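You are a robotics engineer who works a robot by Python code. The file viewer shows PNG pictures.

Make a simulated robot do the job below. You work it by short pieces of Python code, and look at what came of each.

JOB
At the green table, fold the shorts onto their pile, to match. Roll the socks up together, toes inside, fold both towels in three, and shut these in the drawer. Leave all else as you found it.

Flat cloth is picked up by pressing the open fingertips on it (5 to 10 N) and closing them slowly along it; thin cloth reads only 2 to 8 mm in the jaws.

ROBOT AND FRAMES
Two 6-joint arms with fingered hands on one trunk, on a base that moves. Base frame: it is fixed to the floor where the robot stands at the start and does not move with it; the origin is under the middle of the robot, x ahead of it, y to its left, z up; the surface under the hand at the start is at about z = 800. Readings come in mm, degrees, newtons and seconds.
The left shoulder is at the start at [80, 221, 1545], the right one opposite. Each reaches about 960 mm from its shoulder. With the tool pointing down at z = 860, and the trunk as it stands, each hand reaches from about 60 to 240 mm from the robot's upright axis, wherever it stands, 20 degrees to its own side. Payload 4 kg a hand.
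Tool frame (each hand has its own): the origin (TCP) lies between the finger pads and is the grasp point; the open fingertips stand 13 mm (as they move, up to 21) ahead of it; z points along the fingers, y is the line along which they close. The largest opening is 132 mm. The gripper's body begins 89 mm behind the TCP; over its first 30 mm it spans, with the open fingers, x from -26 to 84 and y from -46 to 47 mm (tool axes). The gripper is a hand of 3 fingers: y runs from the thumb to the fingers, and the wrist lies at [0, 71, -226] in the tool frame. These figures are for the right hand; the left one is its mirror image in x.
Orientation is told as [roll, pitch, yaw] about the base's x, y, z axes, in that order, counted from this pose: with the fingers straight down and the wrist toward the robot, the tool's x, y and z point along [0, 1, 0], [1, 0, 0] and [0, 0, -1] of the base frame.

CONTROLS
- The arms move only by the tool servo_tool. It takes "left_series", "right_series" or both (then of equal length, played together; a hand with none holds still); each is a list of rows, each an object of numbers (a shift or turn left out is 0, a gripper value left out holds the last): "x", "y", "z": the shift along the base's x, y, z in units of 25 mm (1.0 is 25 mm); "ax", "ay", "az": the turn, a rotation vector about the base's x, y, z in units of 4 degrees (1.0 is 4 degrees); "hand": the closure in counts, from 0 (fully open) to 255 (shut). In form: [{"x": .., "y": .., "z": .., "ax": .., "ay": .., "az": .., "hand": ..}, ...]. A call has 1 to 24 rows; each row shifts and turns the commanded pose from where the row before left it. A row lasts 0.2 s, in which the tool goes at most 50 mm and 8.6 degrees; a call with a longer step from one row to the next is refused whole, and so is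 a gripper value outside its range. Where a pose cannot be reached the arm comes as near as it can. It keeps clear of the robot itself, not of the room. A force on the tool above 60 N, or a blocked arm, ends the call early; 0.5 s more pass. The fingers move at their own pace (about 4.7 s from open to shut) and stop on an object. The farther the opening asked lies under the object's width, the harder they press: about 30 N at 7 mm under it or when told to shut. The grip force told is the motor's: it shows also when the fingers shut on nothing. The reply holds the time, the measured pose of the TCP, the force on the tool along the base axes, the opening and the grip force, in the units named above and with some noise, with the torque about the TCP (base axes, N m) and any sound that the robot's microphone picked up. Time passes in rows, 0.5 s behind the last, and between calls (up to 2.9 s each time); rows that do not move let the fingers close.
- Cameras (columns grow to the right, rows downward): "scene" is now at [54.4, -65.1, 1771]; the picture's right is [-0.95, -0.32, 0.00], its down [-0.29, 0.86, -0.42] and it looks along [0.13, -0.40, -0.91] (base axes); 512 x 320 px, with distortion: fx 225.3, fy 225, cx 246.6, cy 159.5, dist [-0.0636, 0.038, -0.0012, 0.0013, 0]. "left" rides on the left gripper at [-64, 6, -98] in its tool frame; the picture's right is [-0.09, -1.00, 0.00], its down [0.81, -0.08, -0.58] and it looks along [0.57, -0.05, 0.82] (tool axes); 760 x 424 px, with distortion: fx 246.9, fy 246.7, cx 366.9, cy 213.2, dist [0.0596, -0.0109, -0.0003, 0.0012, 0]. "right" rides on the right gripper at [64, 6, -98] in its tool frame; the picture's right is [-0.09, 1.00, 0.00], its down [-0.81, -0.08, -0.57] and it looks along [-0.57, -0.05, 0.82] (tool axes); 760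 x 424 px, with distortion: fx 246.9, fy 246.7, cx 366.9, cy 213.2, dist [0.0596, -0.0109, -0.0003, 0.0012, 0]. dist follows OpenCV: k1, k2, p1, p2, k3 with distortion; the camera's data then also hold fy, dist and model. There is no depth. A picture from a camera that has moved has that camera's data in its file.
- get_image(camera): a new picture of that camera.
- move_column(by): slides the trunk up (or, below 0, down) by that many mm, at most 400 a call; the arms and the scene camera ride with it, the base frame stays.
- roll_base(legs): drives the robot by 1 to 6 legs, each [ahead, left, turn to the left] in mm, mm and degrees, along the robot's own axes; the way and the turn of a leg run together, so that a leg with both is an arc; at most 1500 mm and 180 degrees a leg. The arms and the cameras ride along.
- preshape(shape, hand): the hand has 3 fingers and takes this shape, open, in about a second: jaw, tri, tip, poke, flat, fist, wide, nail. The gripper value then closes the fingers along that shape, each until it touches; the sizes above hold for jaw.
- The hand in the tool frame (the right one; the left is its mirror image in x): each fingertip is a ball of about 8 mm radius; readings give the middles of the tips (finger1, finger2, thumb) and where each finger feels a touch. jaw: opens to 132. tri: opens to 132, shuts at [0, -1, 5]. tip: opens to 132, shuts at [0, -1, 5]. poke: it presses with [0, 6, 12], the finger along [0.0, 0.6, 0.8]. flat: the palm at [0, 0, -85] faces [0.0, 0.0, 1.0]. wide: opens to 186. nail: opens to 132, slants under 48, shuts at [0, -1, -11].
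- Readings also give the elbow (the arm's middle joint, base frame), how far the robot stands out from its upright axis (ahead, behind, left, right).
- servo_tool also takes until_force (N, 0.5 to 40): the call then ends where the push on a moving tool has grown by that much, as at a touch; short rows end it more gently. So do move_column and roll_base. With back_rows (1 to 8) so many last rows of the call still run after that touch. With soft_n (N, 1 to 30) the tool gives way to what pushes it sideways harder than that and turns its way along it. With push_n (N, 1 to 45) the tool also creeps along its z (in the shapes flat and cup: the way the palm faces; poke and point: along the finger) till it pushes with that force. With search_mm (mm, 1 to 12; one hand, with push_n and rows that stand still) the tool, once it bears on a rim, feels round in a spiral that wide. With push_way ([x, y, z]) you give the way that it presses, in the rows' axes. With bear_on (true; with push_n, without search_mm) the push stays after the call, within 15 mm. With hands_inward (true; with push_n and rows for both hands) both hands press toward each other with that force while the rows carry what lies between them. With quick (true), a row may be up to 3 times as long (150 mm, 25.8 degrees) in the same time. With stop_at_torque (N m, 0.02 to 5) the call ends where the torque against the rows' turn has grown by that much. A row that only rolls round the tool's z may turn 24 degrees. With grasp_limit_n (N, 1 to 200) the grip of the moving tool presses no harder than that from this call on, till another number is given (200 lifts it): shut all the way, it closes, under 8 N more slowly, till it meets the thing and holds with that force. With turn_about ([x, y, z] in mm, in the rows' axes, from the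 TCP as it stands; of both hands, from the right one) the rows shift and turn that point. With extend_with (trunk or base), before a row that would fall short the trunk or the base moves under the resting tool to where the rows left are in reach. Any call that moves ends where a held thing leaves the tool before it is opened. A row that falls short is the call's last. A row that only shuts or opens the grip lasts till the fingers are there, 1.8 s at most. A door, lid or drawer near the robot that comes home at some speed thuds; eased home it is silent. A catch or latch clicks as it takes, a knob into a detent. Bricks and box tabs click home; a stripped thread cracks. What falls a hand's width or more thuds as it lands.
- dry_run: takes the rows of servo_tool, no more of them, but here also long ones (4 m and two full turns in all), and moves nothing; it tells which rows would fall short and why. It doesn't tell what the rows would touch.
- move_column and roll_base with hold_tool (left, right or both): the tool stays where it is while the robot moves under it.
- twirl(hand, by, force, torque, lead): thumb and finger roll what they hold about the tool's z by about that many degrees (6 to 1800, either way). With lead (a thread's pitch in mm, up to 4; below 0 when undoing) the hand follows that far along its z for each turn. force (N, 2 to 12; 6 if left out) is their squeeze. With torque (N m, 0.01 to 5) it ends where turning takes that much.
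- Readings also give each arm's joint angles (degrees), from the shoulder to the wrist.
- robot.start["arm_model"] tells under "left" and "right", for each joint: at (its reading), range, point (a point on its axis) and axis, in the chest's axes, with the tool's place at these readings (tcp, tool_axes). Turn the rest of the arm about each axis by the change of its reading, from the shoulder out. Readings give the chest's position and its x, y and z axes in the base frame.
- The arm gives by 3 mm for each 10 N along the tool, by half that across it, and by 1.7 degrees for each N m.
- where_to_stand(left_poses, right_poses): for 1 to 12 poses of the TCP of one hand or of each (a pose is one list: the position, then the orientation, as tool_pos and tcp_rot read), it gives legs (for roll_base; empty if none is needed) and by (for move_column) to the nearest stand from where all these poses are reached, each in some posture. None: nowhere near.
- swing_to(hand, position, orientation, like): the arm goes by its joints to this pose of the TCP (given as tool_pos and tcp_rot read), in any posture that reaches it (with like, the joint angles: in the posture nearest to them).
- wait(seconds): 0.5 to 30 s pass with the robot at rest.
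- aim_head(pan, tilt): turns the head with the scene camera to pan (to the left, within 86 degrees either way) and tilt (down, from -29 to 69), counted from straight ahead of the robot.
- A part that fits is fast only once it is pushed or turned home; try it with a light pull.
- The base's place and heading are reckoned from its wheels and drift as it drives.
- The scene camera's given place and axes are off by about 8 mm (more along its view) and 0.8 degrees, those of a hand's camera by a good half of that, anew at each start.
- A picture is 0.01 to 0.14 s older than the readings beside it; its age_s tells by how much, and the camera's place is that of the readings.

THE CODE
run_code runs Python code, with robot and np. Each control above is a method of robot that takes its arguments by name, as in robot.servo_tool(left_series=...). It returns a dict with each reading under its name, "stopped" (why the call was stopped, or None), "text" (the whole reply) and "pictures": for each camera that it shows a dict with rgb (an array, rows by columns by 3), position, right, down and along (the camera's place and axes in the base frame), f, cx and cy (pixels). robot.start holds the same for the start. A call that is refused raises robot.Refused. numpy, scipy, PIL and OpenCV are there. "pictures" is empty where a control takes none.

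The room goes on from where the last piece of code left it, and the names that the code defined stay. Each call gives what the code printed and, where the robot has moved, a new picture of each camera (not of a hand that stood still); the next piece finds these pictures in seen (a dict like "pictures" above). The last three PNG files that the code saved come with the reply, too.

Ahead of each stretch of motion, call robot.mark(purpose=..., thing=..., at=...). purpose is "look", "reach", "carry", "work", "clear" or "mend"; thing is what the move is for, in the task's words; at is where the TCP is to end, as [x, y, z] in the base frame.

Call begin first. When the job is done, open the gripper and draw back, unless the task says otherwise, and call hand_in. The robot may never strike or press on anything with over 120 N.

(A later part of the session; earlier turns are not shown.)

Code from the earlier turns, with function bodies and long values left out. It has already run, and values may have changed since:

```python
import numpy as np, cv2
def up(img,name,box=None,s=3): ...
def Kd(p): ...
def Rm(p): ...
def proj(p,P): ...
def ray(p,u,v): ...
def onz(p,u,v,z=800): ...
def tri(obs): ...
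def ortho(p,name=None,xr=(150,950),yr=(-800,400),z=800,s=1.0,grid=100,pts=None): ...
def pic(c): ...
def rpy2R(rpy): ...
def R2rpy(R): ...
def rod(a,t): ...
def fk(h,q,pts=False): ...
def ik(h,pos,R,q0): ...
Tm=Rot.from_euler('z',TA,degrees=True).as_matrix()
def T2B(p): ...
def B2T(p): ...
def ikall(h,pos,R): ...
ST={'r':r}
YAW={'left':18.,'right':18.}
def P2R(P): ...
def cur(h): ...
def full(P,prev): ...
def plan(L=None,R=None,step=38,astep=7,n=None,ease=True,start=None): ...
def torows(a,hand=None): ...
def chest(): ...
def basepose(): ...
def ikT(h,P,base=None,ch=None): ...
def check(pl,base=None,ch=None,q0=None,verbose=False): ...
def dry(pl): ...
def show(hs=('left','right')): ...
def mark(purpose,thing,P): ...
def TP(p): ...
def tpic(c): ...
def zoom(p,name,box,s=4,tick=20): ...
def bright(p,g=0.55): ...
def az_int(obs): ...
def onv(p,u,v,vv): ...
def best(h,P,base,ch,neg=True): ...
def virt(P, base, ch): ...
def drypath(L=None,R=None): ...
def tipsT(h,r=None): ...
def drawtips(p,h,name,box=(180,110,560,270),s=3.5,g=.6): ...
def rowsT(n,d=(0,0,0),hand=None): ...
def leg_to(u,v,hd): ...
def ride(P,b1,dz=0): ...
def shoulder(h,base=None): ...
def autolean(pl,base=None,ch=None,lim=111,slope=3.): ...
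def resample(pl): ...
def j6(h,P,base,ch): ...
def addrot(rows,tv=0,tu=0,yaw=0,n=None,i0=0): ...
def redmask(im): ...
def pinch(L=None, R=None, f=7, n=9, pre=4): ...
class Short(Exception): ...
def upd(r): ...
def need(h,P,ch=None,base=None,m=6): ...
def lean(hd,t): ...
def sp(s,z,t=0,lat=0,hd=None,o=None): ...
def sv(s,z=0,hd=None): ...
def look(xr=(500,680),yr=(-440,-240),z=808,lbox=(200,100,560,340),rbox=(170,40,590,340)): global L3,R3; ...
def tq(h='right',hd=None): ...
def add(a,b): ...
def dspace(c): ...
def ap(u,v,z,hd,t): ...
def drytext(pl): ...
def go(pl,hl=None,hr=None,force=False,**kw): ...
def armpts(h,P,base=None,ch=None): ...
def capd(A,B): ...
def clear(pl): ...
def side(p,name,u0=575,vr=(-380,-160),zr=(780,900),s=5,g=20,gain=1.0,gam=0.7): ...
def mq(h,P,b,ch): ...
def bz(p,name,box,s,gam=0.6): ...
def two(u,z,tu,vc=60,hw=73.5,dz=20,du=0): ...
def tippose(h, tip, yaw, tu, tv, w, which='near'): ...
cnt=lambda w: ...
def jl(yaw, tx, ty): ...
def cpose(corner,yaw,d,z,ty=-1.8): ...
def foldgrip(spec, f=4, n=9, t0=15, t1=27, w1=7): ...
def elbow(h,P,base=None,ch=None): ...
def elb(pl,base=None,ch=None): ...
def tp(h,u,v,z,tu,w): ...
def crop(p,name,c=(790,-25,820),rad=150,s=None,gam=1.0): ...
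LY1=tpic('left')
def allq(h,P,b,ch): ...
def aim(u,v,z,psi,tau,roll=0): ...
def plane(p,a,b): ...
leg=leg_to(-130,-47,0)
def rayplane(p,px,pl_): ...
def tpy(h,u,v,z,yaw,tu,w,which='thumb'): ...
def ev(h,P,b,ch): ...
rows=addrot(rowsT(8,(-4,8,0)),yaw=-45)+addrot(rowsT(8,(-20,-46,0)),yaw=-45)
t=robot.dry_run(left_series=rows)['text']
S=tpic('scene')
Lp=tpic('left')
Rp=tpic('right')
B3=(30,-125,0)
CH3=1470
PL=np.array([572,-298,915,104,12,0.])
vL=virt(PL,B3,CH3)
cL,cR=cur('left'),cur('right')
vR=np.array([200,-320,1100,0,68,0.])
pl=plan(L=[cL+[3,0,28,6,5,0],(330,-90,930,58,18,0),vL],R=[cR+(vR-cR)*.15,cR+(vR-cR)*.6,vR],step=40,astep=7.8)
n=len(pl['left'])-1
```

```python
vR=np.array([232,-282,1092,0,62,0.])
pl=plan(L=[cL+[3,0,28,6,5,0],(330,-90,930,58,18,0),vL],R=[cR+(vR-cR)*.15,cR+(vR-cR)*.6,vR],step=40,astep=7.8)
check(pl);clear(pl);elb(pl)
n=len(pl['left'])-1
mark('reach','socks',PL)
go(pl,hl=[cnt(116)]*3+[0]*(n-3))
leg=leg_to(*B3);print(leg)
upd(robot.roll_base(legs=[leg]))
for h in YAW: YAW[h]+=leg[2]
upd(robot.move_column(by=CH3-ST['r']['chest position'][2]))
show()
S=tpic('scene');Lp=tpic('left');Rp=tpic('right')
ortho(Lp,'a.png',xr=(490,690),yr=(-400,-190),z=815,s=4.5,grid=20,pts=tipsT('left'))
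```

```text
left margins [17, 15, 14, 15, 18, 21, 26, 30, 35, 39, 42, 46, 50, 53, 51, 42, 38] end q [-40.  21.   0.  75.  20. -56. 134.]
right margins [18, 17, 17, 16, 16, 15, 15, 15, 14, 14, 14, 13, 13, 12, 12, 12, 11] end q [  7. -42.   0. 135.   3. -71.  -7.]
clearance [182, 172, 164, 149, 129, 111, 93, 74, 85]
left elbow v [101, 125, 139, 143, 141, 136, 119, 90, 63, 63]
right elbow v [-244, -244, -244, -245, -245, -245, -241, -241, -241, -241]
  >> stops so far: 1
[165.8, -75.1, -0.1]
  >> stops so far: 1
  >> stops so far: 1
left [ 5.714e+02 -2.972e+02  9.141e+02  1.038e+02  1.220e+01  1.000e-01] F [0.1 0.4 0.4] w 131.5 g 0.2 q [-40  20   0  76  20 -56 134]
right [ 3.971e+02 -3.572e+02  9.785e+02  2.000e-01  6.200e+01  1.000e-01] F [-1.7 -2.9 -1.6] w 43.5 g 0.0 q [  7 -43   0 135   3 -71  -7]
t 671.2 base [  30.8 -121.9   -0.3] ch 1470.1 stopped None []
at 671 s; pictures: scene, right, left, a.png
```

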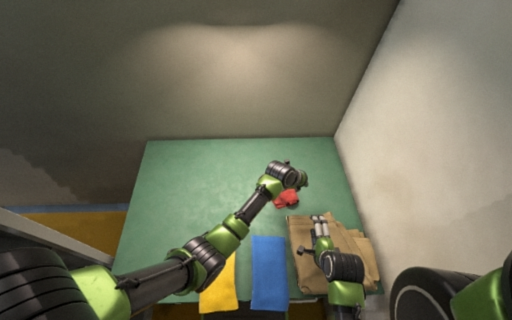

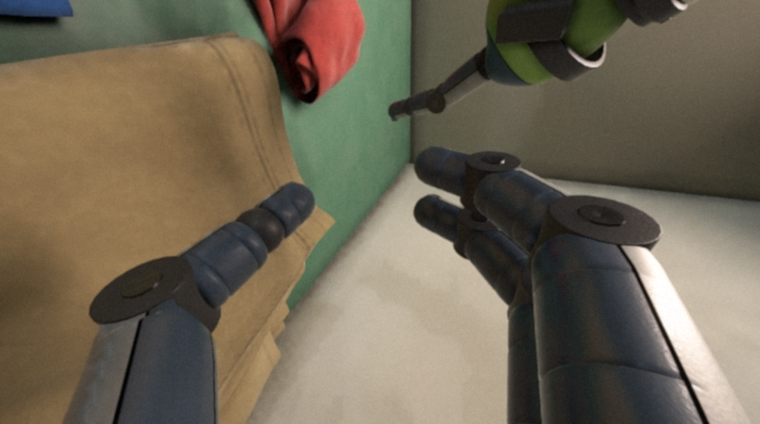

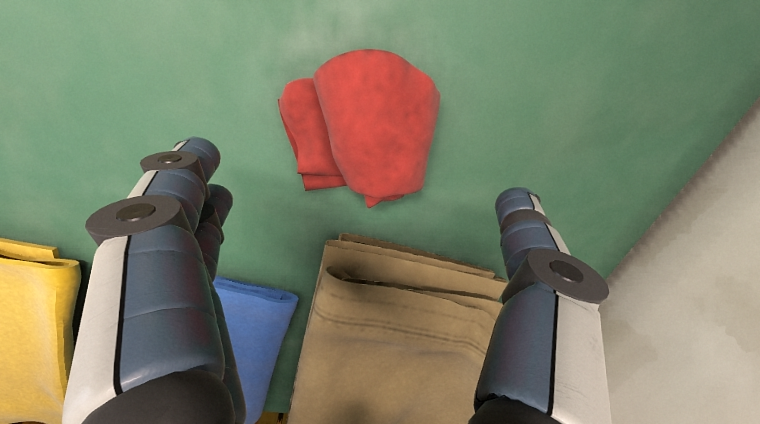

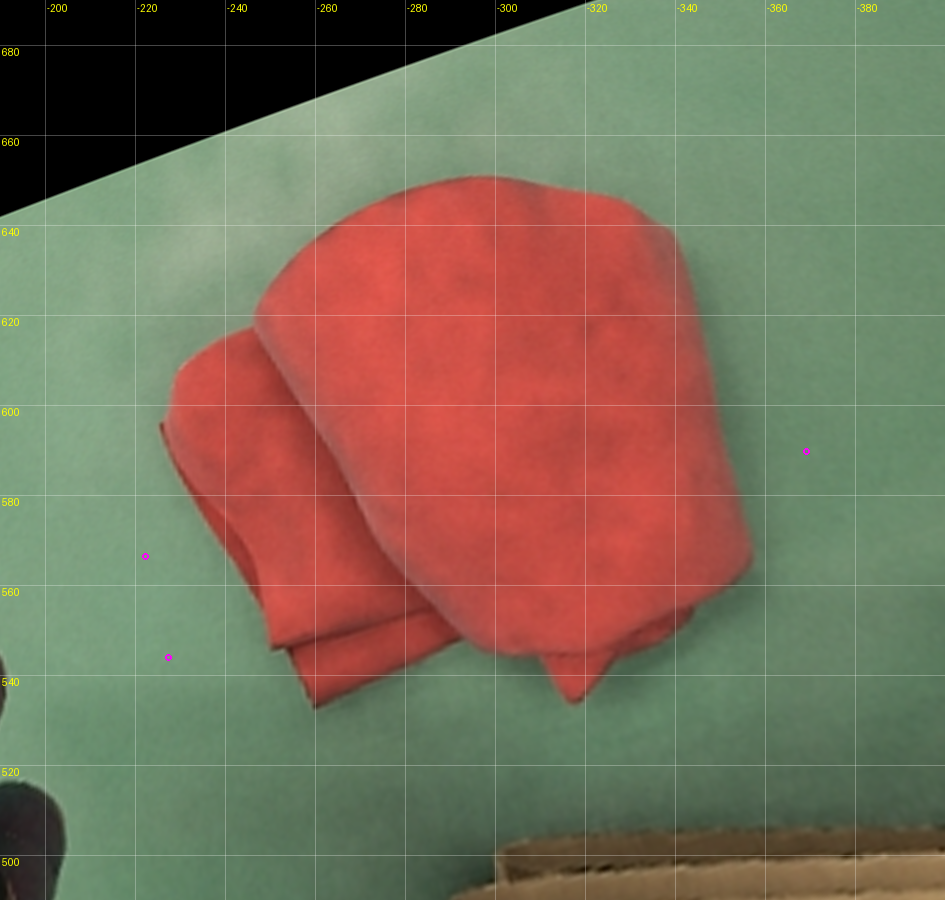

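```python
G=np.array([586,-296,819,110,3,0.5])
pl=plan(L=[(584,-296,868,109,5,0.3),G],step=20,astep=5)
check(pl);clear(pl)
mark('reach','socks',G)
go(pl)
show(['left']);print(tipsT('left').round())
upd(robot.servo_tool(left_series=rowsT(16,hand=(0,cnt(52)))+rowsT(2,hand=cnt(52)),grasp_limit_n=9))
show(['left']);print(tipsT('left').round())
Rp=tpic('right');bz(Rp,'b.png',(200,0,460,170),5,0.7)
```

```text
left margins [38, 37, 36, 36, 37, 39, 40, 41] end q [-37.  32.   0.  43.  29. -42. 130.]
clearance [84, 103, 108, 113]
  >> stops so far: 1
left [ 5.860e+02 -2.958e+02  8.190e+02  1.099e+02  3.000e+00  6.000e-01] F [0.2 0.6 1.1] w 131.5 g 0.0 q [-37  31   0  45  28 -42 130]
t 673.1 base [  30.8 -121.9   -0.3] ch 1470.0 stopped None []
[[ 572. -222.  815.]
 [ 550. -230.  813.]
 [ 612. -366.  816.]]
  >> left_mean force: [0.62, 0.56, 1.23]
  >> right_mean force: [-2.08, -2.03, -1.44]
  >> stops so far: 1
left [ 5.857e+02 -2.956e+02  8.188e+02  1.099e+02  3.000e+00  6.000e-01] F [0.4 0.9 1.5] w 38.4 g 0.6 q [-37  31   0  45  28 -42 130]
t 679.7 base [  30.8 -121.9   -0.3] ch 1470.0 stopped None []
[[ 588. -265.  814.]
 [ 565. -275.  814.]
 [ 596. -321.  815.]]
at 680 s; pictures: scene, left, b.png
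```

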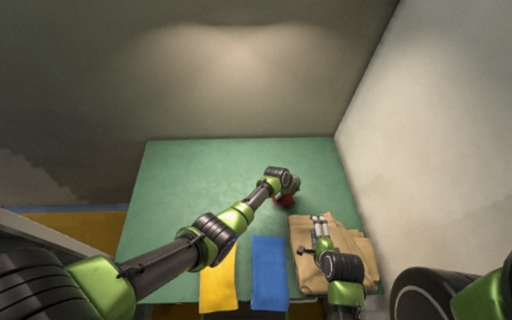

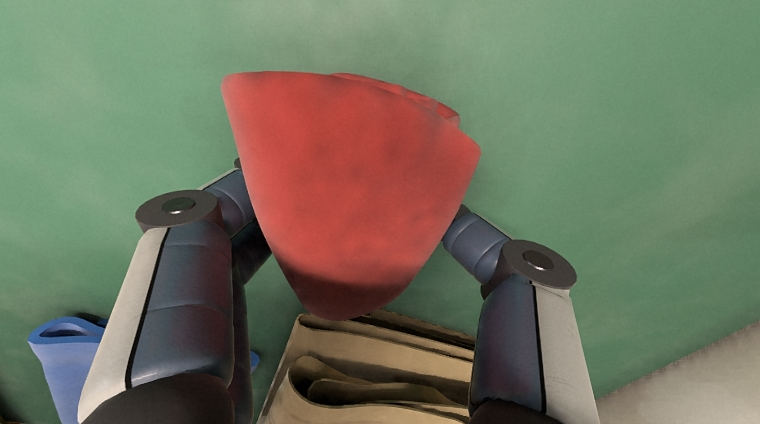

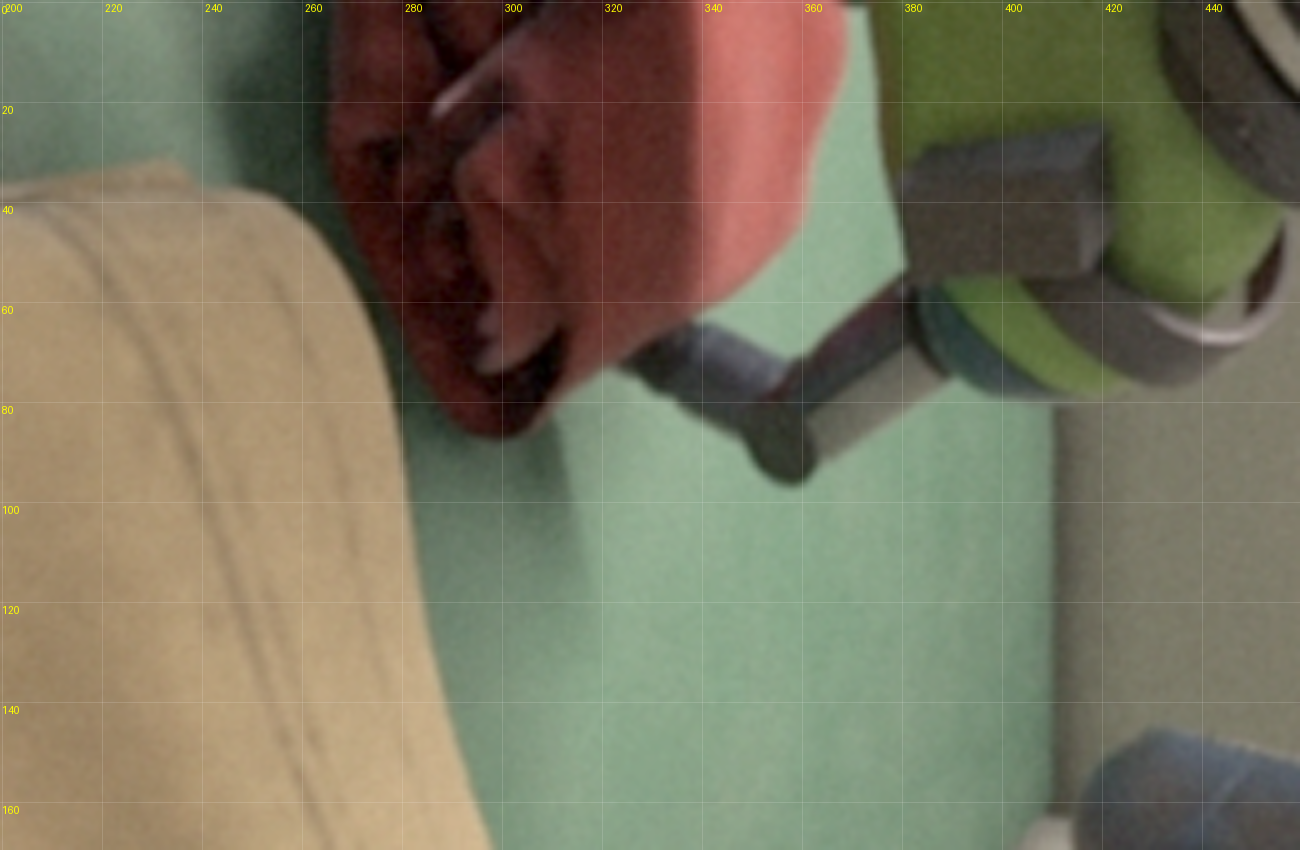

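```python
upd(robot.servo_tool(left_series=rowsT(4,hand=cnt(28)),grasp_limit_n=9))
show(['left'])
mark('carry','socks',np.array([60,-200,720]))
pl=plan(L=[(584,-296,850,110,3,0.5),(575,-294,925,110,8,0)],step=14)
go(pl)
show(['left'])
Rp=tpic('right');bz(Rp,'b.png',(260,0,560,170),4,0.7);S=tpic('scene');bz(S,'c.png',(250,150,330,220),12,0.9)
```

```text
>> left_mean force: [0.5, 0.78, 1.84]
  >> right_mean force: [-2.04, -2.04, -1.44]
  >> stops so far: 1
left [ 5.858e+02 -2.956e+02  8.190e+02  1.099e+02  3.000e+00  5.000e-01] F [0.3 0.8 2.4] w 23.4 g 1.0 q [-37  31   0  45  28 -42 130]
t 681.4 base [  30.8 -121.9   -0.3] ch 1470.0 stopped None []
  >> stops so far: 1
left [ 5.756e+02 -2.945e+02  9.240e+02  1.099e+02  8.000e+00 -1.000e-01] F [-0.5  1.2 -0.1] w 22.4 g 1.3 q [-39  22   0  76  18 -58 142]
t 684.1 base [  30.8 -121.9   -0.3] ch 1470.0 stopped None []
at 684 s; pictures: scene, left, b.png, c.png
```

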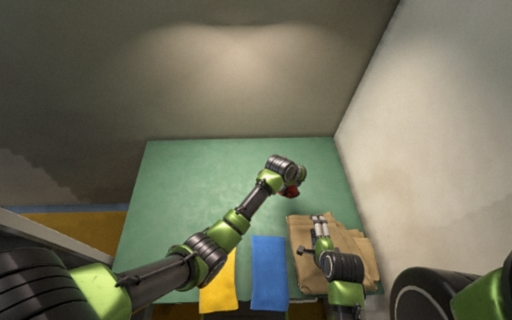

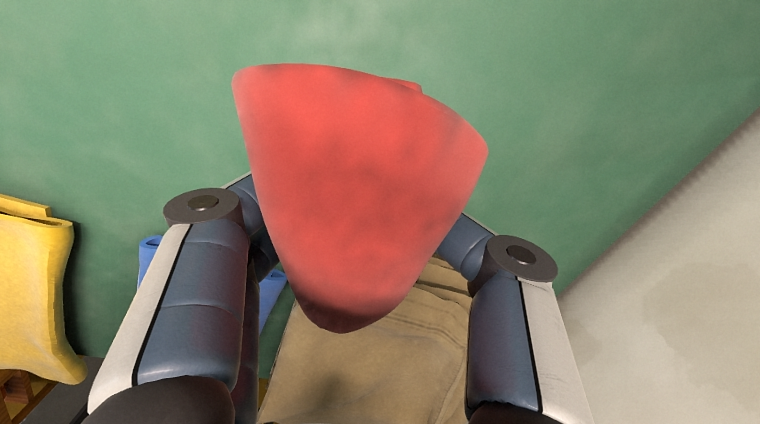

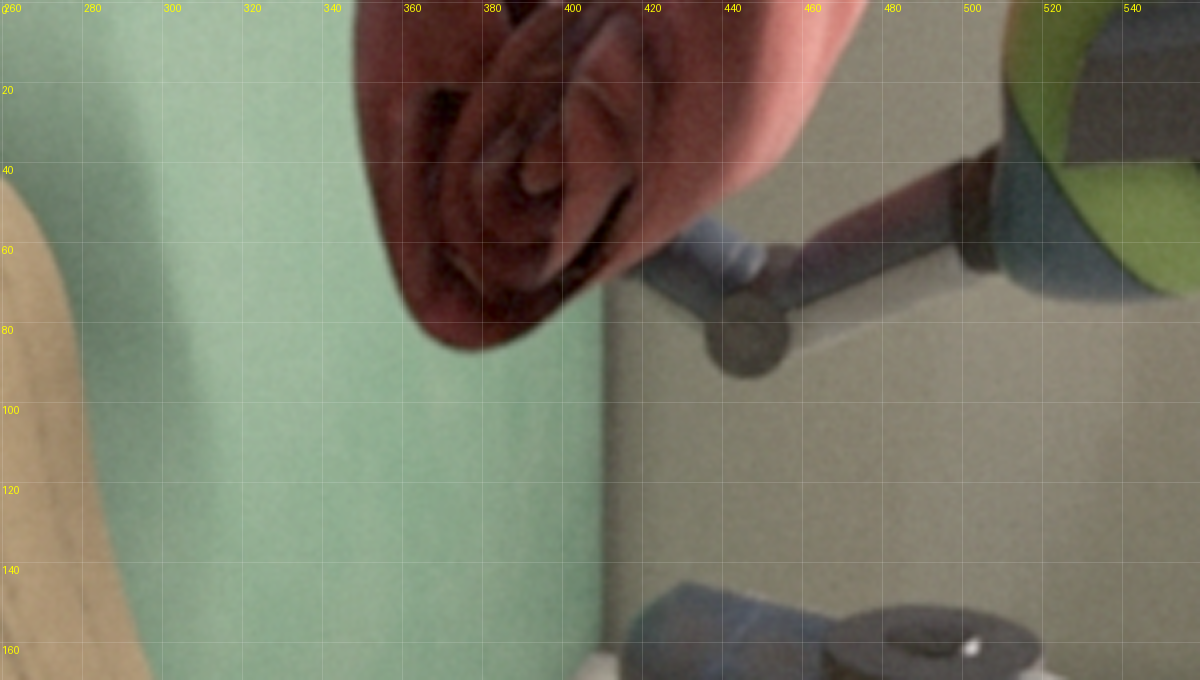

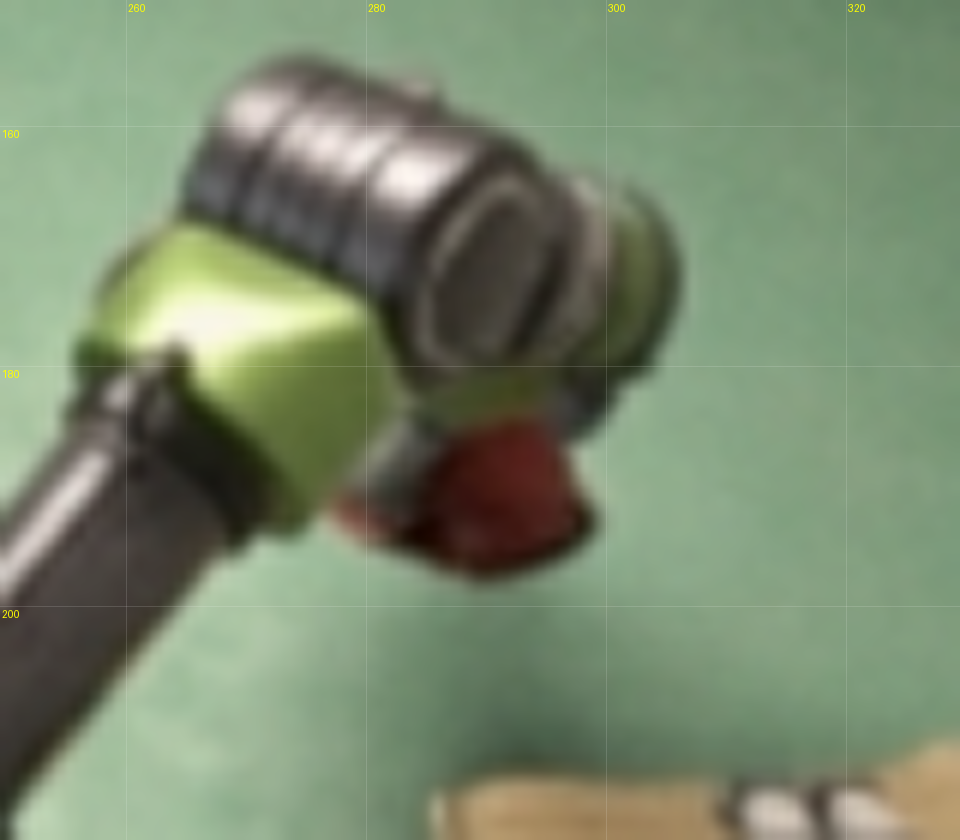

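```python
B4=(-310,-110,0)
print([ev('left',(u,v,705,110,tu,0),B4,1470) for u,v,tu in ((0,-220,0),(100,-220,5),(100,-220,15),(0,-300,5),(80,-300,12))])
print([ev('right',(u,-312,720,0,72,0),B4,1470) for u in (165,100,40,-20,-80,-140,-200)])
PL=np.array([150,-110,965,105,5,0.]);vL=virt(PL,B4,1470)
pl=plan(L=[(555,-265,955,109,8,0),vL],step=26)
check(pl);clear(pl)
go(pl)
leg=leg_to(*B4);print(leg)
upd(robot.roll_base(legs=[leg]))
for h in YAW: YAW[h]+=leg[2]
show()
pre=np.array([70,-312,765,0,68,0.])
pl=plan(R=[(55,-325,860,0,65,0),pre],step=32)
check(pl);clear(pl);elb(pl)
mark('reach','drawer',np.array([165,-312,720]))
go(pl,hr=cnt(56))
show()
S=tpic('scene');Rp=tpic('right');RD0=Rp;SD0=S;bz(Rp,'b.png',(200,0,560,330),3,0.6)
```

```text
[' 25/ 69(86)', ' 43/ 57(45)', ' 37/ 59(59)', '  5/ 56(25)', ' 17/ 45(-3)']
[' 53/ 65(-334)', ' 44/ 71(-344)', ' 37/ 74(-365)', ' 32/ 75(-467)', ' 25/ 75(-247)', ' 21/ 73(-290)', '  1/ 69(-304)']
left margins [30, 30, 29, 30, 31, 32, 34, 35, 37, 35, 33] end q [-24.   1.   0. 111.  29. -81. 131.]
clearance [94, 100, 102, 119, 148, 163]
  >> stops so far: 1
[-340.8, 11.1, 0.3]
  >> stops so far: 1
left [ 147.8 -110.4  964.8  105.7    4.9    0. ] F [-0.   0.7  0.6] w 22.4 g 0.5 q [-24   0   0 112  28 -81 131]
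right [ 5.760e+01 -3.440e+02  9.776e+02  1.000e+00  6.200e+01  9.000e-01] F [-2.1 -2.9 -2.2] w 43.5 g 0.1 q [  6 -43   0 135   2 -71  -7]
t 689.1 base [-309.4 -117.     0.8] ch 1470.0 stopped None []
right margins [11, 14, 18, 23, 25, 26, 28, 31, 34, 35] end q [-10. -30.   0.  88.  -9. -31.  17.]
clearance [166, 165, 176, 193, 214]
right elbow v [-309, -320, -339, -356, -361, -362]
  >> stops so far: 1
left [ 1.458e+02 -1.102e+02  9.656e+02  1.057e+02  5.000e+00 -1.000e-01] F [-0.4  0.6 -0.3] w 22.4 g 0.2 q [-24   0   0 112  28 -81 131]
right [ 6.750e+01 -3.118e+02  7.661e+02 -1.000e-01  6.790e+01 -3.000e-01] F [-2.4 -3.  -1.8] w 55.0 g 0.0 q [-11 -30   0  89 -11 -32  19]
t 691.5 base [-309.7 -117.     0.8] ch 1470.0 stopped None []
at 692 s; pictures: scene, right, left, b.png
```

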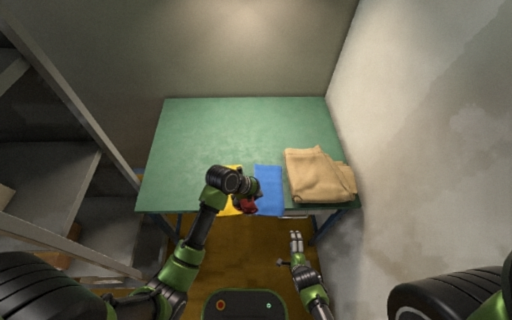

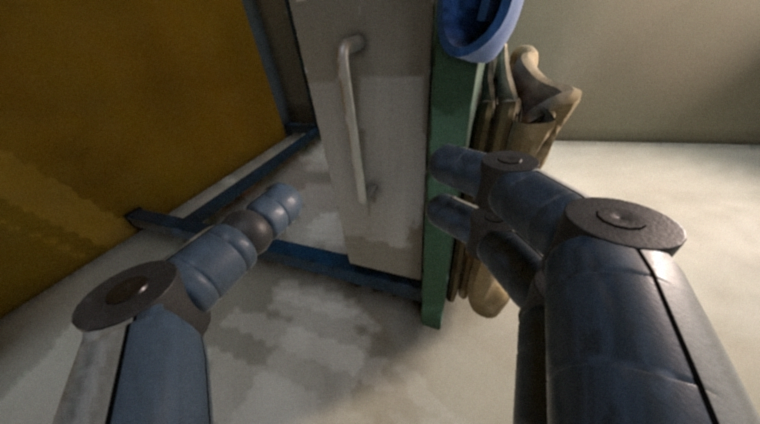

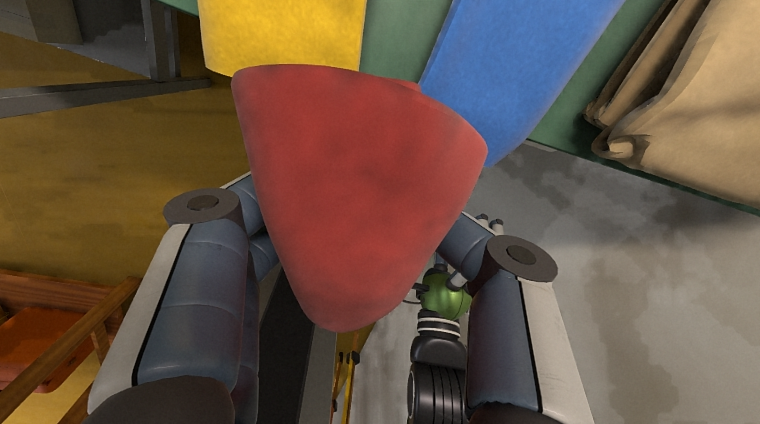

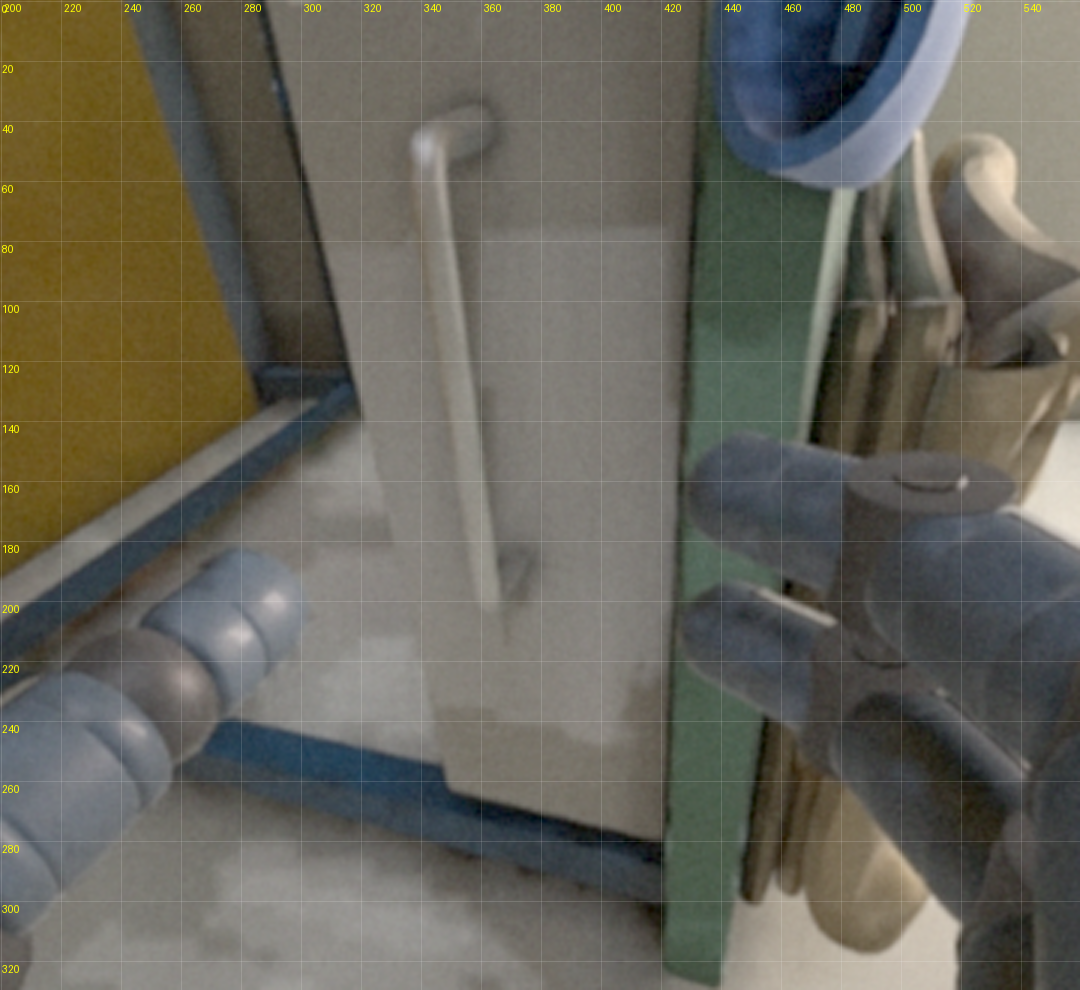

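```python
bz(S,'a.png',(255,195,355,250),12,0.6)
print(Rp['position'],S['position'])
for u in (150,160,170,180,195,205):
    out=[]
    for px in [(342,48),(364,205),(358,42),(372,192),(348,261),(420,279),(421,322),(439,328),(468,140)]:
        w=ray(Rp,*px);o=np.array(Rp['position']);X=o+w*(u-o[0])/w[0];out.append(X.round().astype(int)[1:].tolist())
    w=ray(Rp,353,126);X=o+w*(u-o[0])/w[0]
    print(u,out,proj(S,X).round(1))
```

```text
[ -21.21723505 -246.97629226  807.9       ] [-198.07600501 -113.2625103  1709.3       ]
150 [[-252, 721], [-371, 723], [-250, 732], [-356, 732], [-454, 694], [-455, 777], [-530, 780], [-531, 801], [-308, 804]] [[289.1 221.6]]
160 [[-253, 716], [-379, 718], [-250, 728], [-363, 728], [-466, 688], [-467, 775], [-547, 778], [-548, 800], [-311, 803]] [[289.4 219.9]]
170 [[-253, 711], [-386, 713], [-250, 724], [-369, 724], [-478, 681], [-479, 773], [-564, 777], [-564, 800], [-315, 803]] [[289.7 218.1]]
180 [[-253, 706], [-393, 708], [-251, 719], [-375, 719], [-490, 674], [-491, 772], [-580, 775], [-581, 799], [-319, 803]] [[290.  216.5]]
195 [[-254, 698], [-404, 701], [-251, 713], [-385, 713], [-508, 664], [-509, 769], [-605, 773], [-606, 799], [-324, 802]] [[290.5 214. ]]
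205 [[-254, 693], [-411, 696], [-251, 708], [-391, 708], [-520, 658], [-521, 767], [-621, 771], [-622, 798], [-327, 802]] [[290.7 212.4]]
at 692 s; pictures: a.png
```

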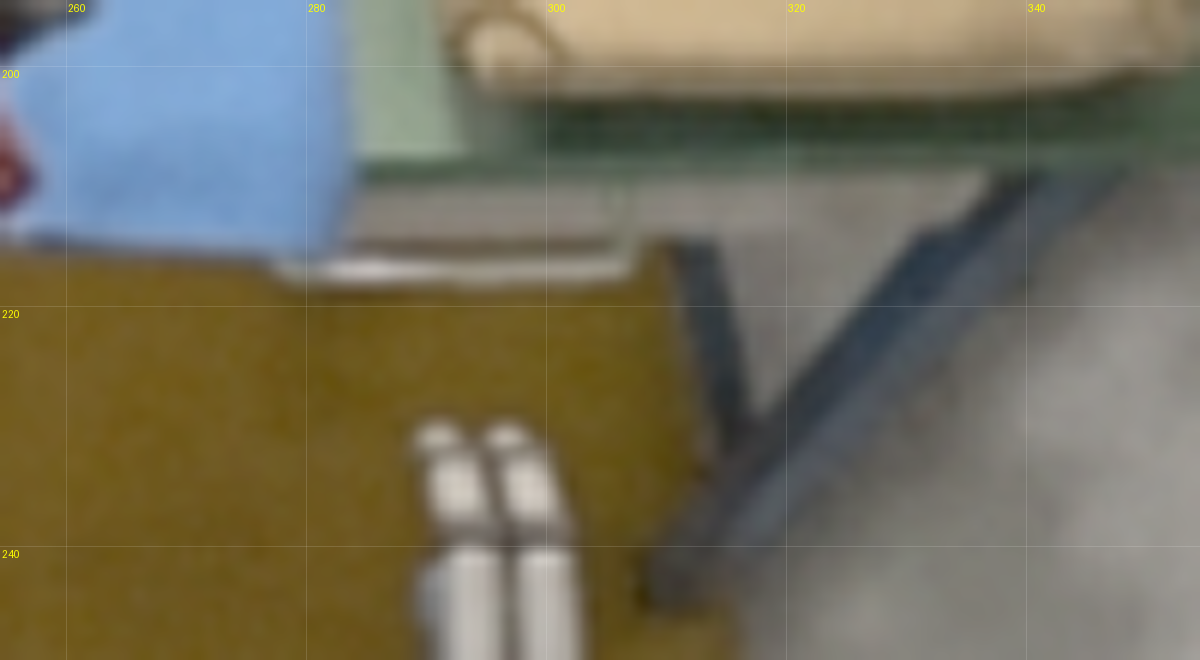

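```python
Lp=tpic('left');print('edge L cam',onz(Lp,530,139).round(),onz(Lp,755,213).round(),'scene',onz(S,288,207.6).round())
mid=np.array([128,-320,722,1,72,0.])
pl=plan(R=[mid],step=20)
check(pl)
rows=torows(pl['right'],cnt(50));upd(robot.servo_tool(right_series=rows));YAW['right']=1
upd(robot.servo_tool(left_series=rowsT(2,hand=cnt(17))))
show()
Rp=tpic('right');RD1=Rp;bz(Rp,'b.png',(260,0,500,260),4,0.6)
```

```text
edge L cam [ 196. -282.  800.] [ 213. -599.  800.] scene [ 185. -286.  800.]
right margins [35, 36, 39, 41, 44, 46, 48] end q [ -4. -18.   0.  69. -10. -20.  12.]
  >> stops so far: 1
  >> left_mean force: [0.04, 0.6, -0.21]
  >> right_mean force: [-3.35, -2.02, -1.93]
  >> stops so far: 1
left [ 1.458e+02 -1.101e+02  9.656e+02  1.057e+02  5.000e+00 -1.000e-01] F [0.  0.9 0. ] w 19.2 g 8.7 q [-24   0   0 112  28 -81 131]
right [ 1.281e+02 -3.196e+02  7.214e+02  9.000e-01  7.210e+01  1.000e-01] F [-2.7 -2.8 -2. ] w 50.2 g 0.0 q [ -5 -18   0  69 -10 -20  13]
t 694.0 base [-309.7 -117.     0.8] ch 1470.0 stopped None []
at 694 s; pictures: scene, right, left, b.png
```

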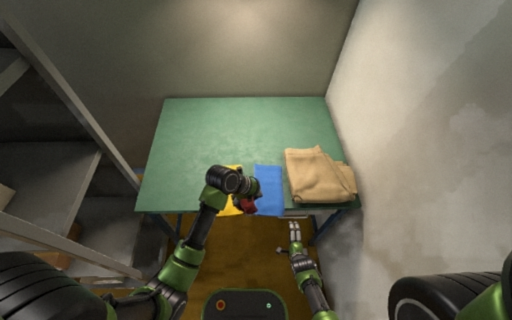

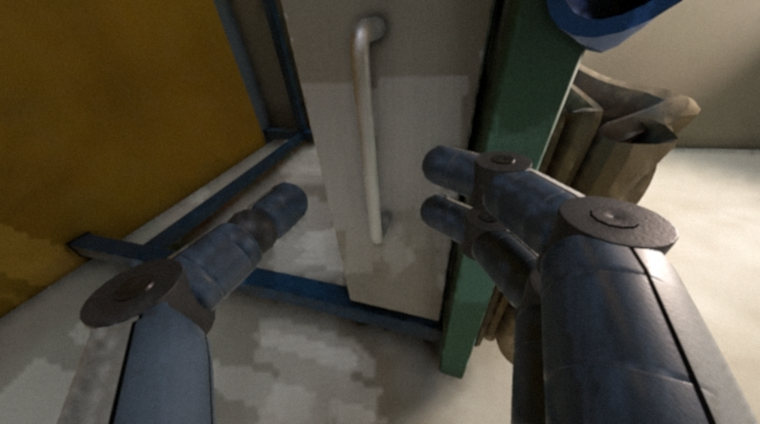

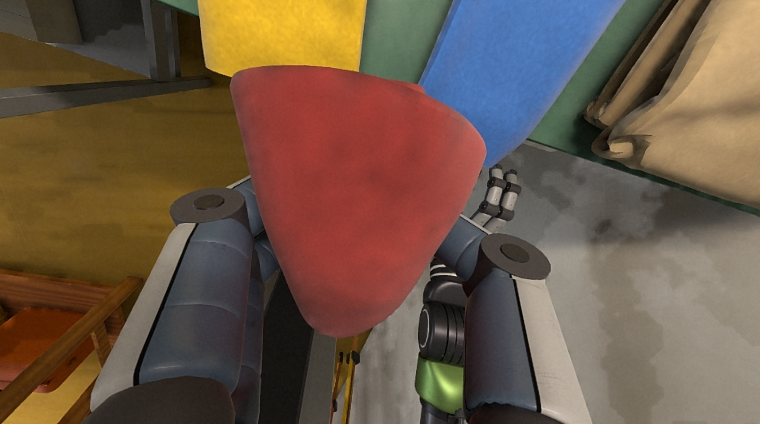

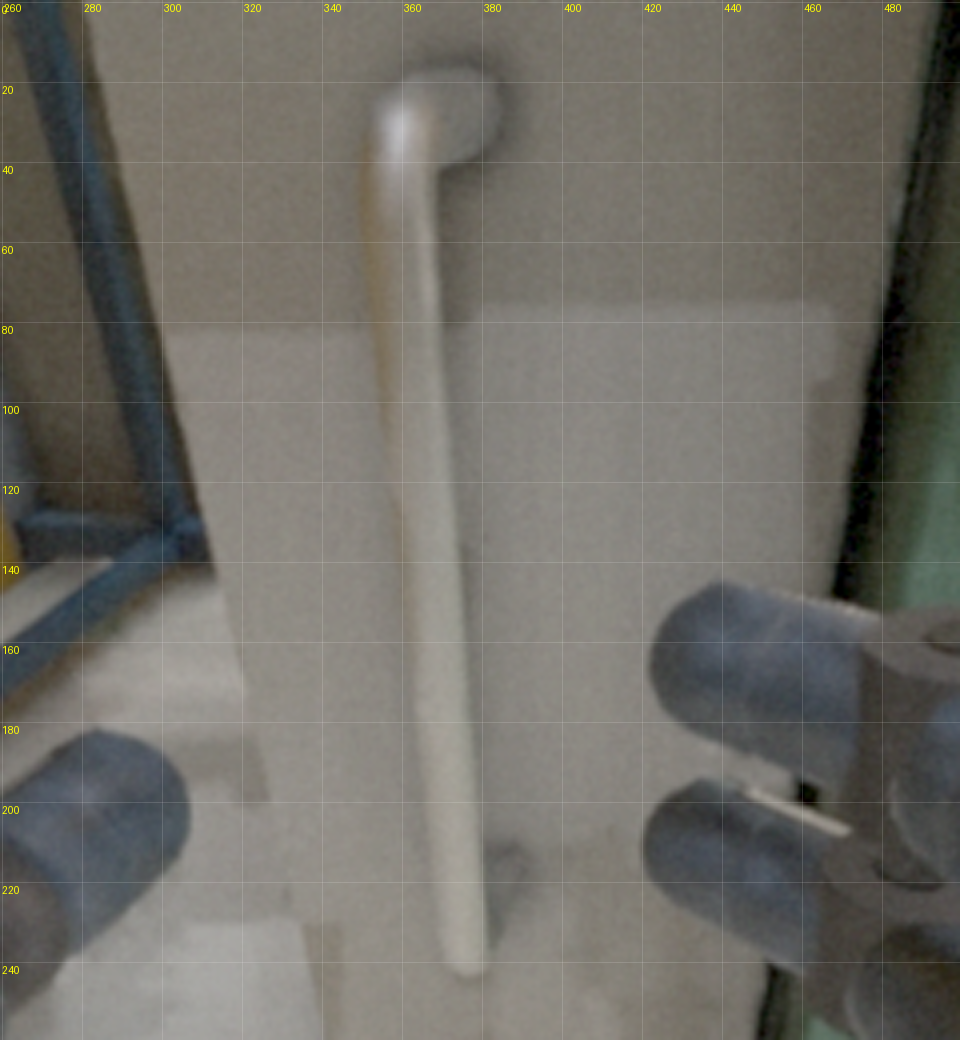

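```python
for k,(a,b) in dict(barL=((342,48),(360,32)),barR=((364,203),(375,238)),footL=((358,41),(374,27)),footR=((371,189),(385,219)),corner=((348,262),(351,300)),tabletop=((439,328),(461,377)),tablebot=((421,323),(441,372))).items():
    X,e=tri([(RD0,*a),(RD1,*b)]);print(k,X.round(1),e)
P1=plane(RD0,(345,70),(361,185));P2=plane(RD1,(360,60),(373,210))
for v in (-280,-320,-360): print(np.linalg.solve([P1[0],P2[0],[0,1,0]],[P1[1],P2[1],v]).round(1))
```

```text
barL [ 180.  -253.2  705.7] [array([ 0., -0.]), array([ 0., -0.])]
barR [ 201.8 -406.2  697.8] [array([-0.1,  0.1]), array([ 0.1, -0.1])]
footL [ 223.4 -250.9  700.1] [array([0.1, 0.1]), array([-0. , -0.3])]
footR [ 211.8 -391.   704.9] [array([ 0.4, -0.4]), array([-0.4,  0.5])]
corner [ 213.1 -531.3  653. ] [array([ 0.5, -0.3]), array([-0.6,  0.4])]
tabletop [ 201.9 -618.2  798.1] [array([-0.3,  0.3]), array([ 0.4, -0.3])]
tablebot [ 194.5 -606.5  772.9] [array([ 0.1, -0. ]), array([-0.1,  0.1])]
[ 189.2 -280.   701.5]
[ 191.6 -320.   701. ]
[ 193.9 -360.   700.5]
at 694 s; pictures: none, as the robot has not moved
```

```python
Sx=tpic('scene');a,b=onz(Sx,150,209.5),onz(Sx,350,206.3);print(a.round(),b.round(),np.degrees(np.arctan2(b[0]-a[0],a[1]-b[1])).round(1))
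dn=np.array([np.cos(np.radians(2.6)),np.sin(np.radians(2.6)),0])
for tu in (72,78):
    G=np.array([193,-318,701,2.6,tu*dn[0],tu*dn[1]])
    pth={'right':np.array([np.r_[G[:3]-dn*s,G[3:]] for s in range(0,381,20)])}
    check(pth,verbose=False);print([best('right',P,None,None)[1].tolist() for P in pth['right'][::3]]);elb(pth)
```

```text
[167. 309. 800.] [ 192. -557.  800.] 1.7
right margins [52, 55, 54, 51, 49, 46, 44, 41, 39, 37, 35, 33, 31, 30, 28, 27, 25, 24, 23, 22] end q [ -4. -44.   0.  63.   4.  12.  -3.]
[[-1, -6, 0, 54, 2, -16, -3], [0, -14, 0, 62, 3, -15, -4], [0, -22, 0, 66, 5, -13, -7], [3, -28, 0, 69, 17, -9, -21], [-27, -34, 0, 70, -66, -14, 86], [-6, -39, 0, 68, -142, -3, 145], [-4, -43, 0, 65, -174, -10, 176]]
right elbow v [-333, -334, -334, -334, -330, -318, -416, -359, -354, -351, -352]
right margins [44, 47, 50, 52, 50, 48, 46, 43, 41, 39, 37, 35, 34, 32, 31, 30, 28, 27, 26, 26] end q [ -3. -40.   0.  54.   2.  24.  -1.]
[[-1, -4, 0, 47, 8, -5, -9], [0, -13, 0, 55, 13, -4, -14], [1, -20, 0, 60, 44, -2, -46], [5, -26, 0, 62, 118, -5, -123], [-13, -32, 0, 62, -136, -10, 145], [-5, -36, 0, 60, -172, -14, 175], [-4, -39, 0, 56, -177, -21, 179]]
right elbow v [-332, -333, -333, -332, -328, -305, -372, -354, -349, -350, -346]
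at 695 s; pictures: none, as the robot has not moved
```

```python
print(shoulder('right'))
dn=np.array([np.cos(np.radians(2.4)),np.sin(np.radians(2.4)),0])
for tu,v0 in ((62,-318),(62,-324),(62,-330)):
    G=np.array([194,v0,700,2.4,tu*dn[0],tu*dn[1]])
    a=np.array([np.r_[G[:3]-dn*s,G[3:]] for s in range(0,381,20)])
    print(tu,v0);check({'right':a});print([best('right',P,None,None)[1].tolist() for P in a[::3]])
    print(robot.dry_run(right_series=torows(np.r_[[cur('right')],a]))['text'].split('\n')[0])
```

```text
[-224.66617899 -336.79706243]
62 -318
right margins [59, 56, 53, 51, 48, 46, 43, 41, 38, 36, 34, 32, 30, 28, 26, 24, 22, 21, 20, 18] end q [ -3. -47.   0.  75.  -5.  -6.   6.]
[[-1, -6, 0, 62, 0, -33, -1], [-1, -15, 0, 69, 1, -32, -1], [0, -22, 0, 74, 1, -30, -2], [0, -30, 0, 78, 2, -26, -4], [8, -36, 0, 79, 9, -22, -17], [-6, -41, 0, 79, -6, -15, 9], [-3, -46, 0, 76, -4, -8, 6]]
right hand would fall short: row 14, 15 (row 14: the arm would meet the robot's body; short by 15.0 mm and 0.0 degrees; another posture of the arm reaches the last pose; with extend_with the robot looks for a place from which the rows are in reach)
62 -324
right margins [59, 56, 53, 51, 48, 45, 43, 41, 38, 36, 34, 32, 30, 5, -49, -59, -63, -65, -66, -67] end q [ 174.  -24.    0.   75.    2.  -73. -177.]
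[[0, -6, 0, 62, 1, -34, -3], [1, -15, 0, 69, 2, -33, -4], [2, -22, 0, 74, 3, -30, -6], [5, -29, 0, 78, 6, -26, -11], [25, -36, 0, 79, 23, -25, -46], [-14, -41, 0, 79, -16, -16, 27], [-7, -46, 0, 76, -13, -9, 17]]
right hand would fall short: row 13, 14, 15, 16, 17, 18, 19, 20 (row 13: the arm would meet the robot's body; short by 20.0 mm and 0.0 degrees; another posture of the arm reaches the last pose; with extend_with the robot looks for a place from which the rows are in reach)
62 -330
right margins [59, 56, 53, 51, 48, 46, 43, 41, 38, 36, 34, 32, 30, 9, -37, -51, -57, -61, -62, -64] end q [ 171.  -24.    0.   75.    3.  -73. -174.]
[[2, -6, 0, 62, 2, -34, -5], [3, -15, 0, 69, 3, -33, -6], [5, -22, 0, 74, 5, -30, -10], [9, -29, 0, 78, 9, -27, -18], [39, -35, 0, 79, 29, -30, -64], [-21, -42, 0, 78, -24, -18, 42], [-10, -46, 0, 76, -20, -9, 28]]
right hand would fall short: row 12, 13, 14, 15, 16, 17, 18, 19, 20 (row 12: the arm would meet the robot's body; short by 21.0 mm and 0.0 degrees; another posture of the arm reaches the last pose; with extend_with the robot looks for a place from which the rows are in reach)
at 695 s; pictures: scene
```

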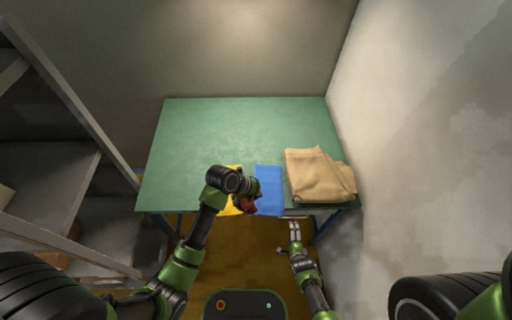

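```python
for v0 in (-312,-314,-316):
    G=np.array([194,v0,700,2.4,62*dn[0],62*dn[1]]);a=np.array([np.r_[G[:3]-dn*s,G[3:]] for s in range(0,381,20)])
    print(v0,robot.dry_run(right_series=torows(np.r_[[cur('right')],a]))['text'].split('\n')[0][:150])
G=np.array([192,-314.5,701,2.4,63*dn[0],63*dn[1]]);zt=(Tm.T@P2R(G))[:,2];pre=G.copy();pre[:3]-=32*zt
pl=plan(R=[pre,G],step=12,astep=4)
check(pl)
mark('reach','drawer',G)
n=len(pl['right'])-1
go(pl,hr=list(np.round(np.linspace(cnt(48),cnt(36),n))))
show(['right']);print(tipsT('right').round())
```

```text
-312 right hand would fall short: row 14, 15, 16, 17, 18, 19, 20 (row 14: the arm can't take that pose from this posture; short by 8.0 mm and 0.0 degrees; 
-314 every row is in reach
-316 every row is in reach
right margins [48, 48, 49, 51, 53, 54, 56, 58, 59] end q [ -2.  -7.   0.  62.  -0. -32.   0.]
  >> stops so far: 1
right [ 191.7 -314.7  701.1    2.4   62.8    2.6] F [-2.1 -2.7 -2.1] w 35.5 g 0.0 q [ -2  -7   0  62   0 -32   0]
t 696.9 base [-309.7 -117.     0.8] ch 1470.0 stopped None []
[[ 207. -302.  722.]
 [ 208. -327.  723.]
 [ 183. -315.  676.]]
at 697 s; pictures: scene, right
```

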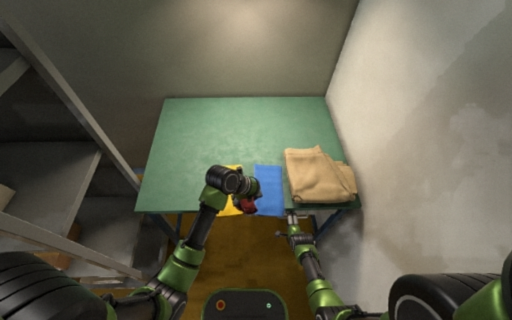

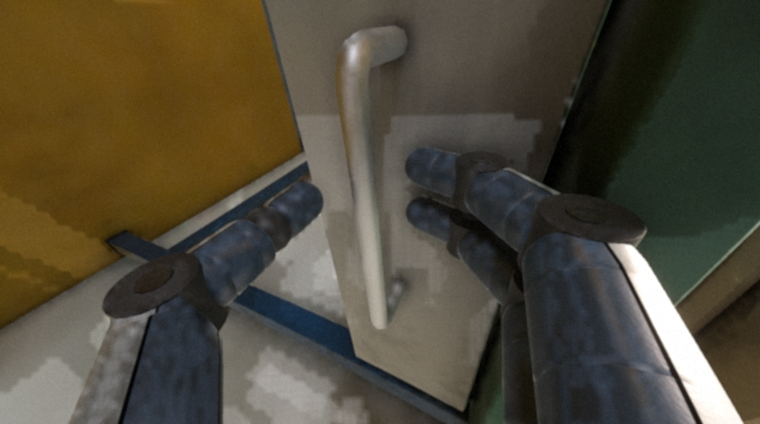

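```python
Rp=tpic('right');P3=plane(Rp,(355,110),(377,300))
X=np.linalg.solve([P1[0],P3[0],[0,1,0]],[P1[1],P3[1],-315]);print(X.round(1),((Tm.T@P2R(cur('right'))).T@(X-cur('right')[:3])).round(1))
upd(robot.servo_tool(right_series=rowsT(6,hand=(cnt(36),255))+rowsT(3,hand=255)))
show(['right']);print(ST['r']['right_fingertips'])
```

```text
[ 179.3 -315.   707.1] [  0.2  -0.3 -13.7]
  >> left_mean force: [0.1, 0.52, -0.17]
  >> right_mean force: [-0.13, -2.56, -3.34]
  >> right_touch: [[10.3, 3.6, -3.6], [-9.7, 4.2, -4.2], [0.0, -1.3, -5.2]]
  >> stops so far: 1
right [ 193.7 -314.7  697.9    2.4   62.7    2.6] F [ 4.7 -2.4 -6.4] w 6.1 g 29.6 q [ -2  -7   0  62   0 -32   0]
t 700.1 base [-309.7 -117.     0.8] ch 1470.0 stopped None [('right_touch', [[10.3, 3.6, -3.6], [-9.7, 4.2, -4.2], [0.0, -1.3, -5.2]])]
[[11.5, 4.8, 1.8], [-12.0, 3.7, 1.8], [0.5, -3.7, -0.6]]
at 700 s; pictures: scene, right
```

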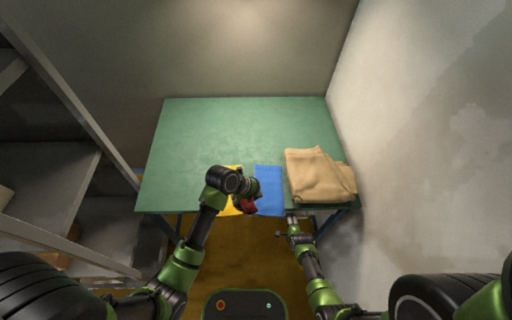

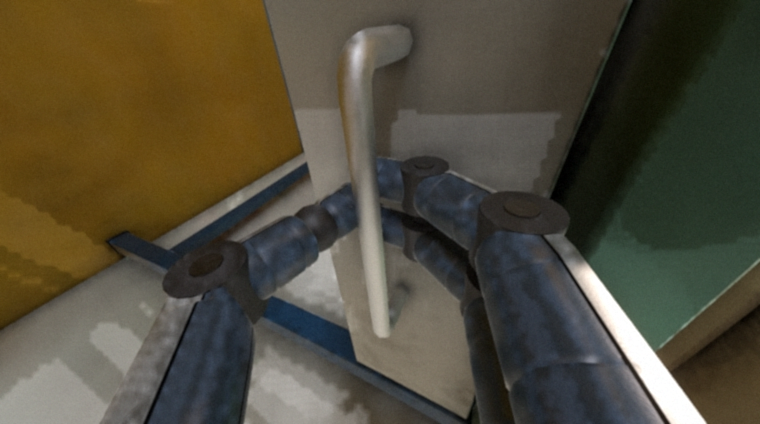

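```python
mark('work','drawer',cur('right')-np.r_[dn*300,0,0,0])
upd(robot.servo_tool(right_series=rowsT(4,-dn*36),until_force=30,soft_n=12))
show(['right'])
if not ST['r']['stopped']:
    upd(robot.servo_tool(right_series=rowsT(8,-dn*164),soft_n=12))
    show(['right'])
```

```text
>> right_touch: [-, -, [-0.4, -2.3, -4.6]]
  >> stops so far: 1
right [ 156.5 -316.4  697.8    2.4   62.7    2.8] F [ 1.5 -4.3 -6. ] w 4.2 g 30.1 q [ -2 -12   0  66   0 -31   1]
t 702.1 base [-309.7 -117.     0.8] ch 1470.0 stopped None [('right_touch', [None, None, [-0.4, -2.3, -4.6]])]
  >> right_touch: [-, -, [0.5, -2.2, -3.9]]
  >> stops so far: 1
right [  -7.2 -323.8  698.1    2.4   62.7    2.8] F [ 0.5 -8.8 -7.7] w 3.8 g 29.7 q [ -3 -32   0  77  -2 -23   3]
t 704.4 base [-309.8 -117.     0.8] ch 1470.0 stopped None [('right_touch', [None, None, [0.5, -2.2, -3.9]])]
at 704 s; pictures: scene, right
```

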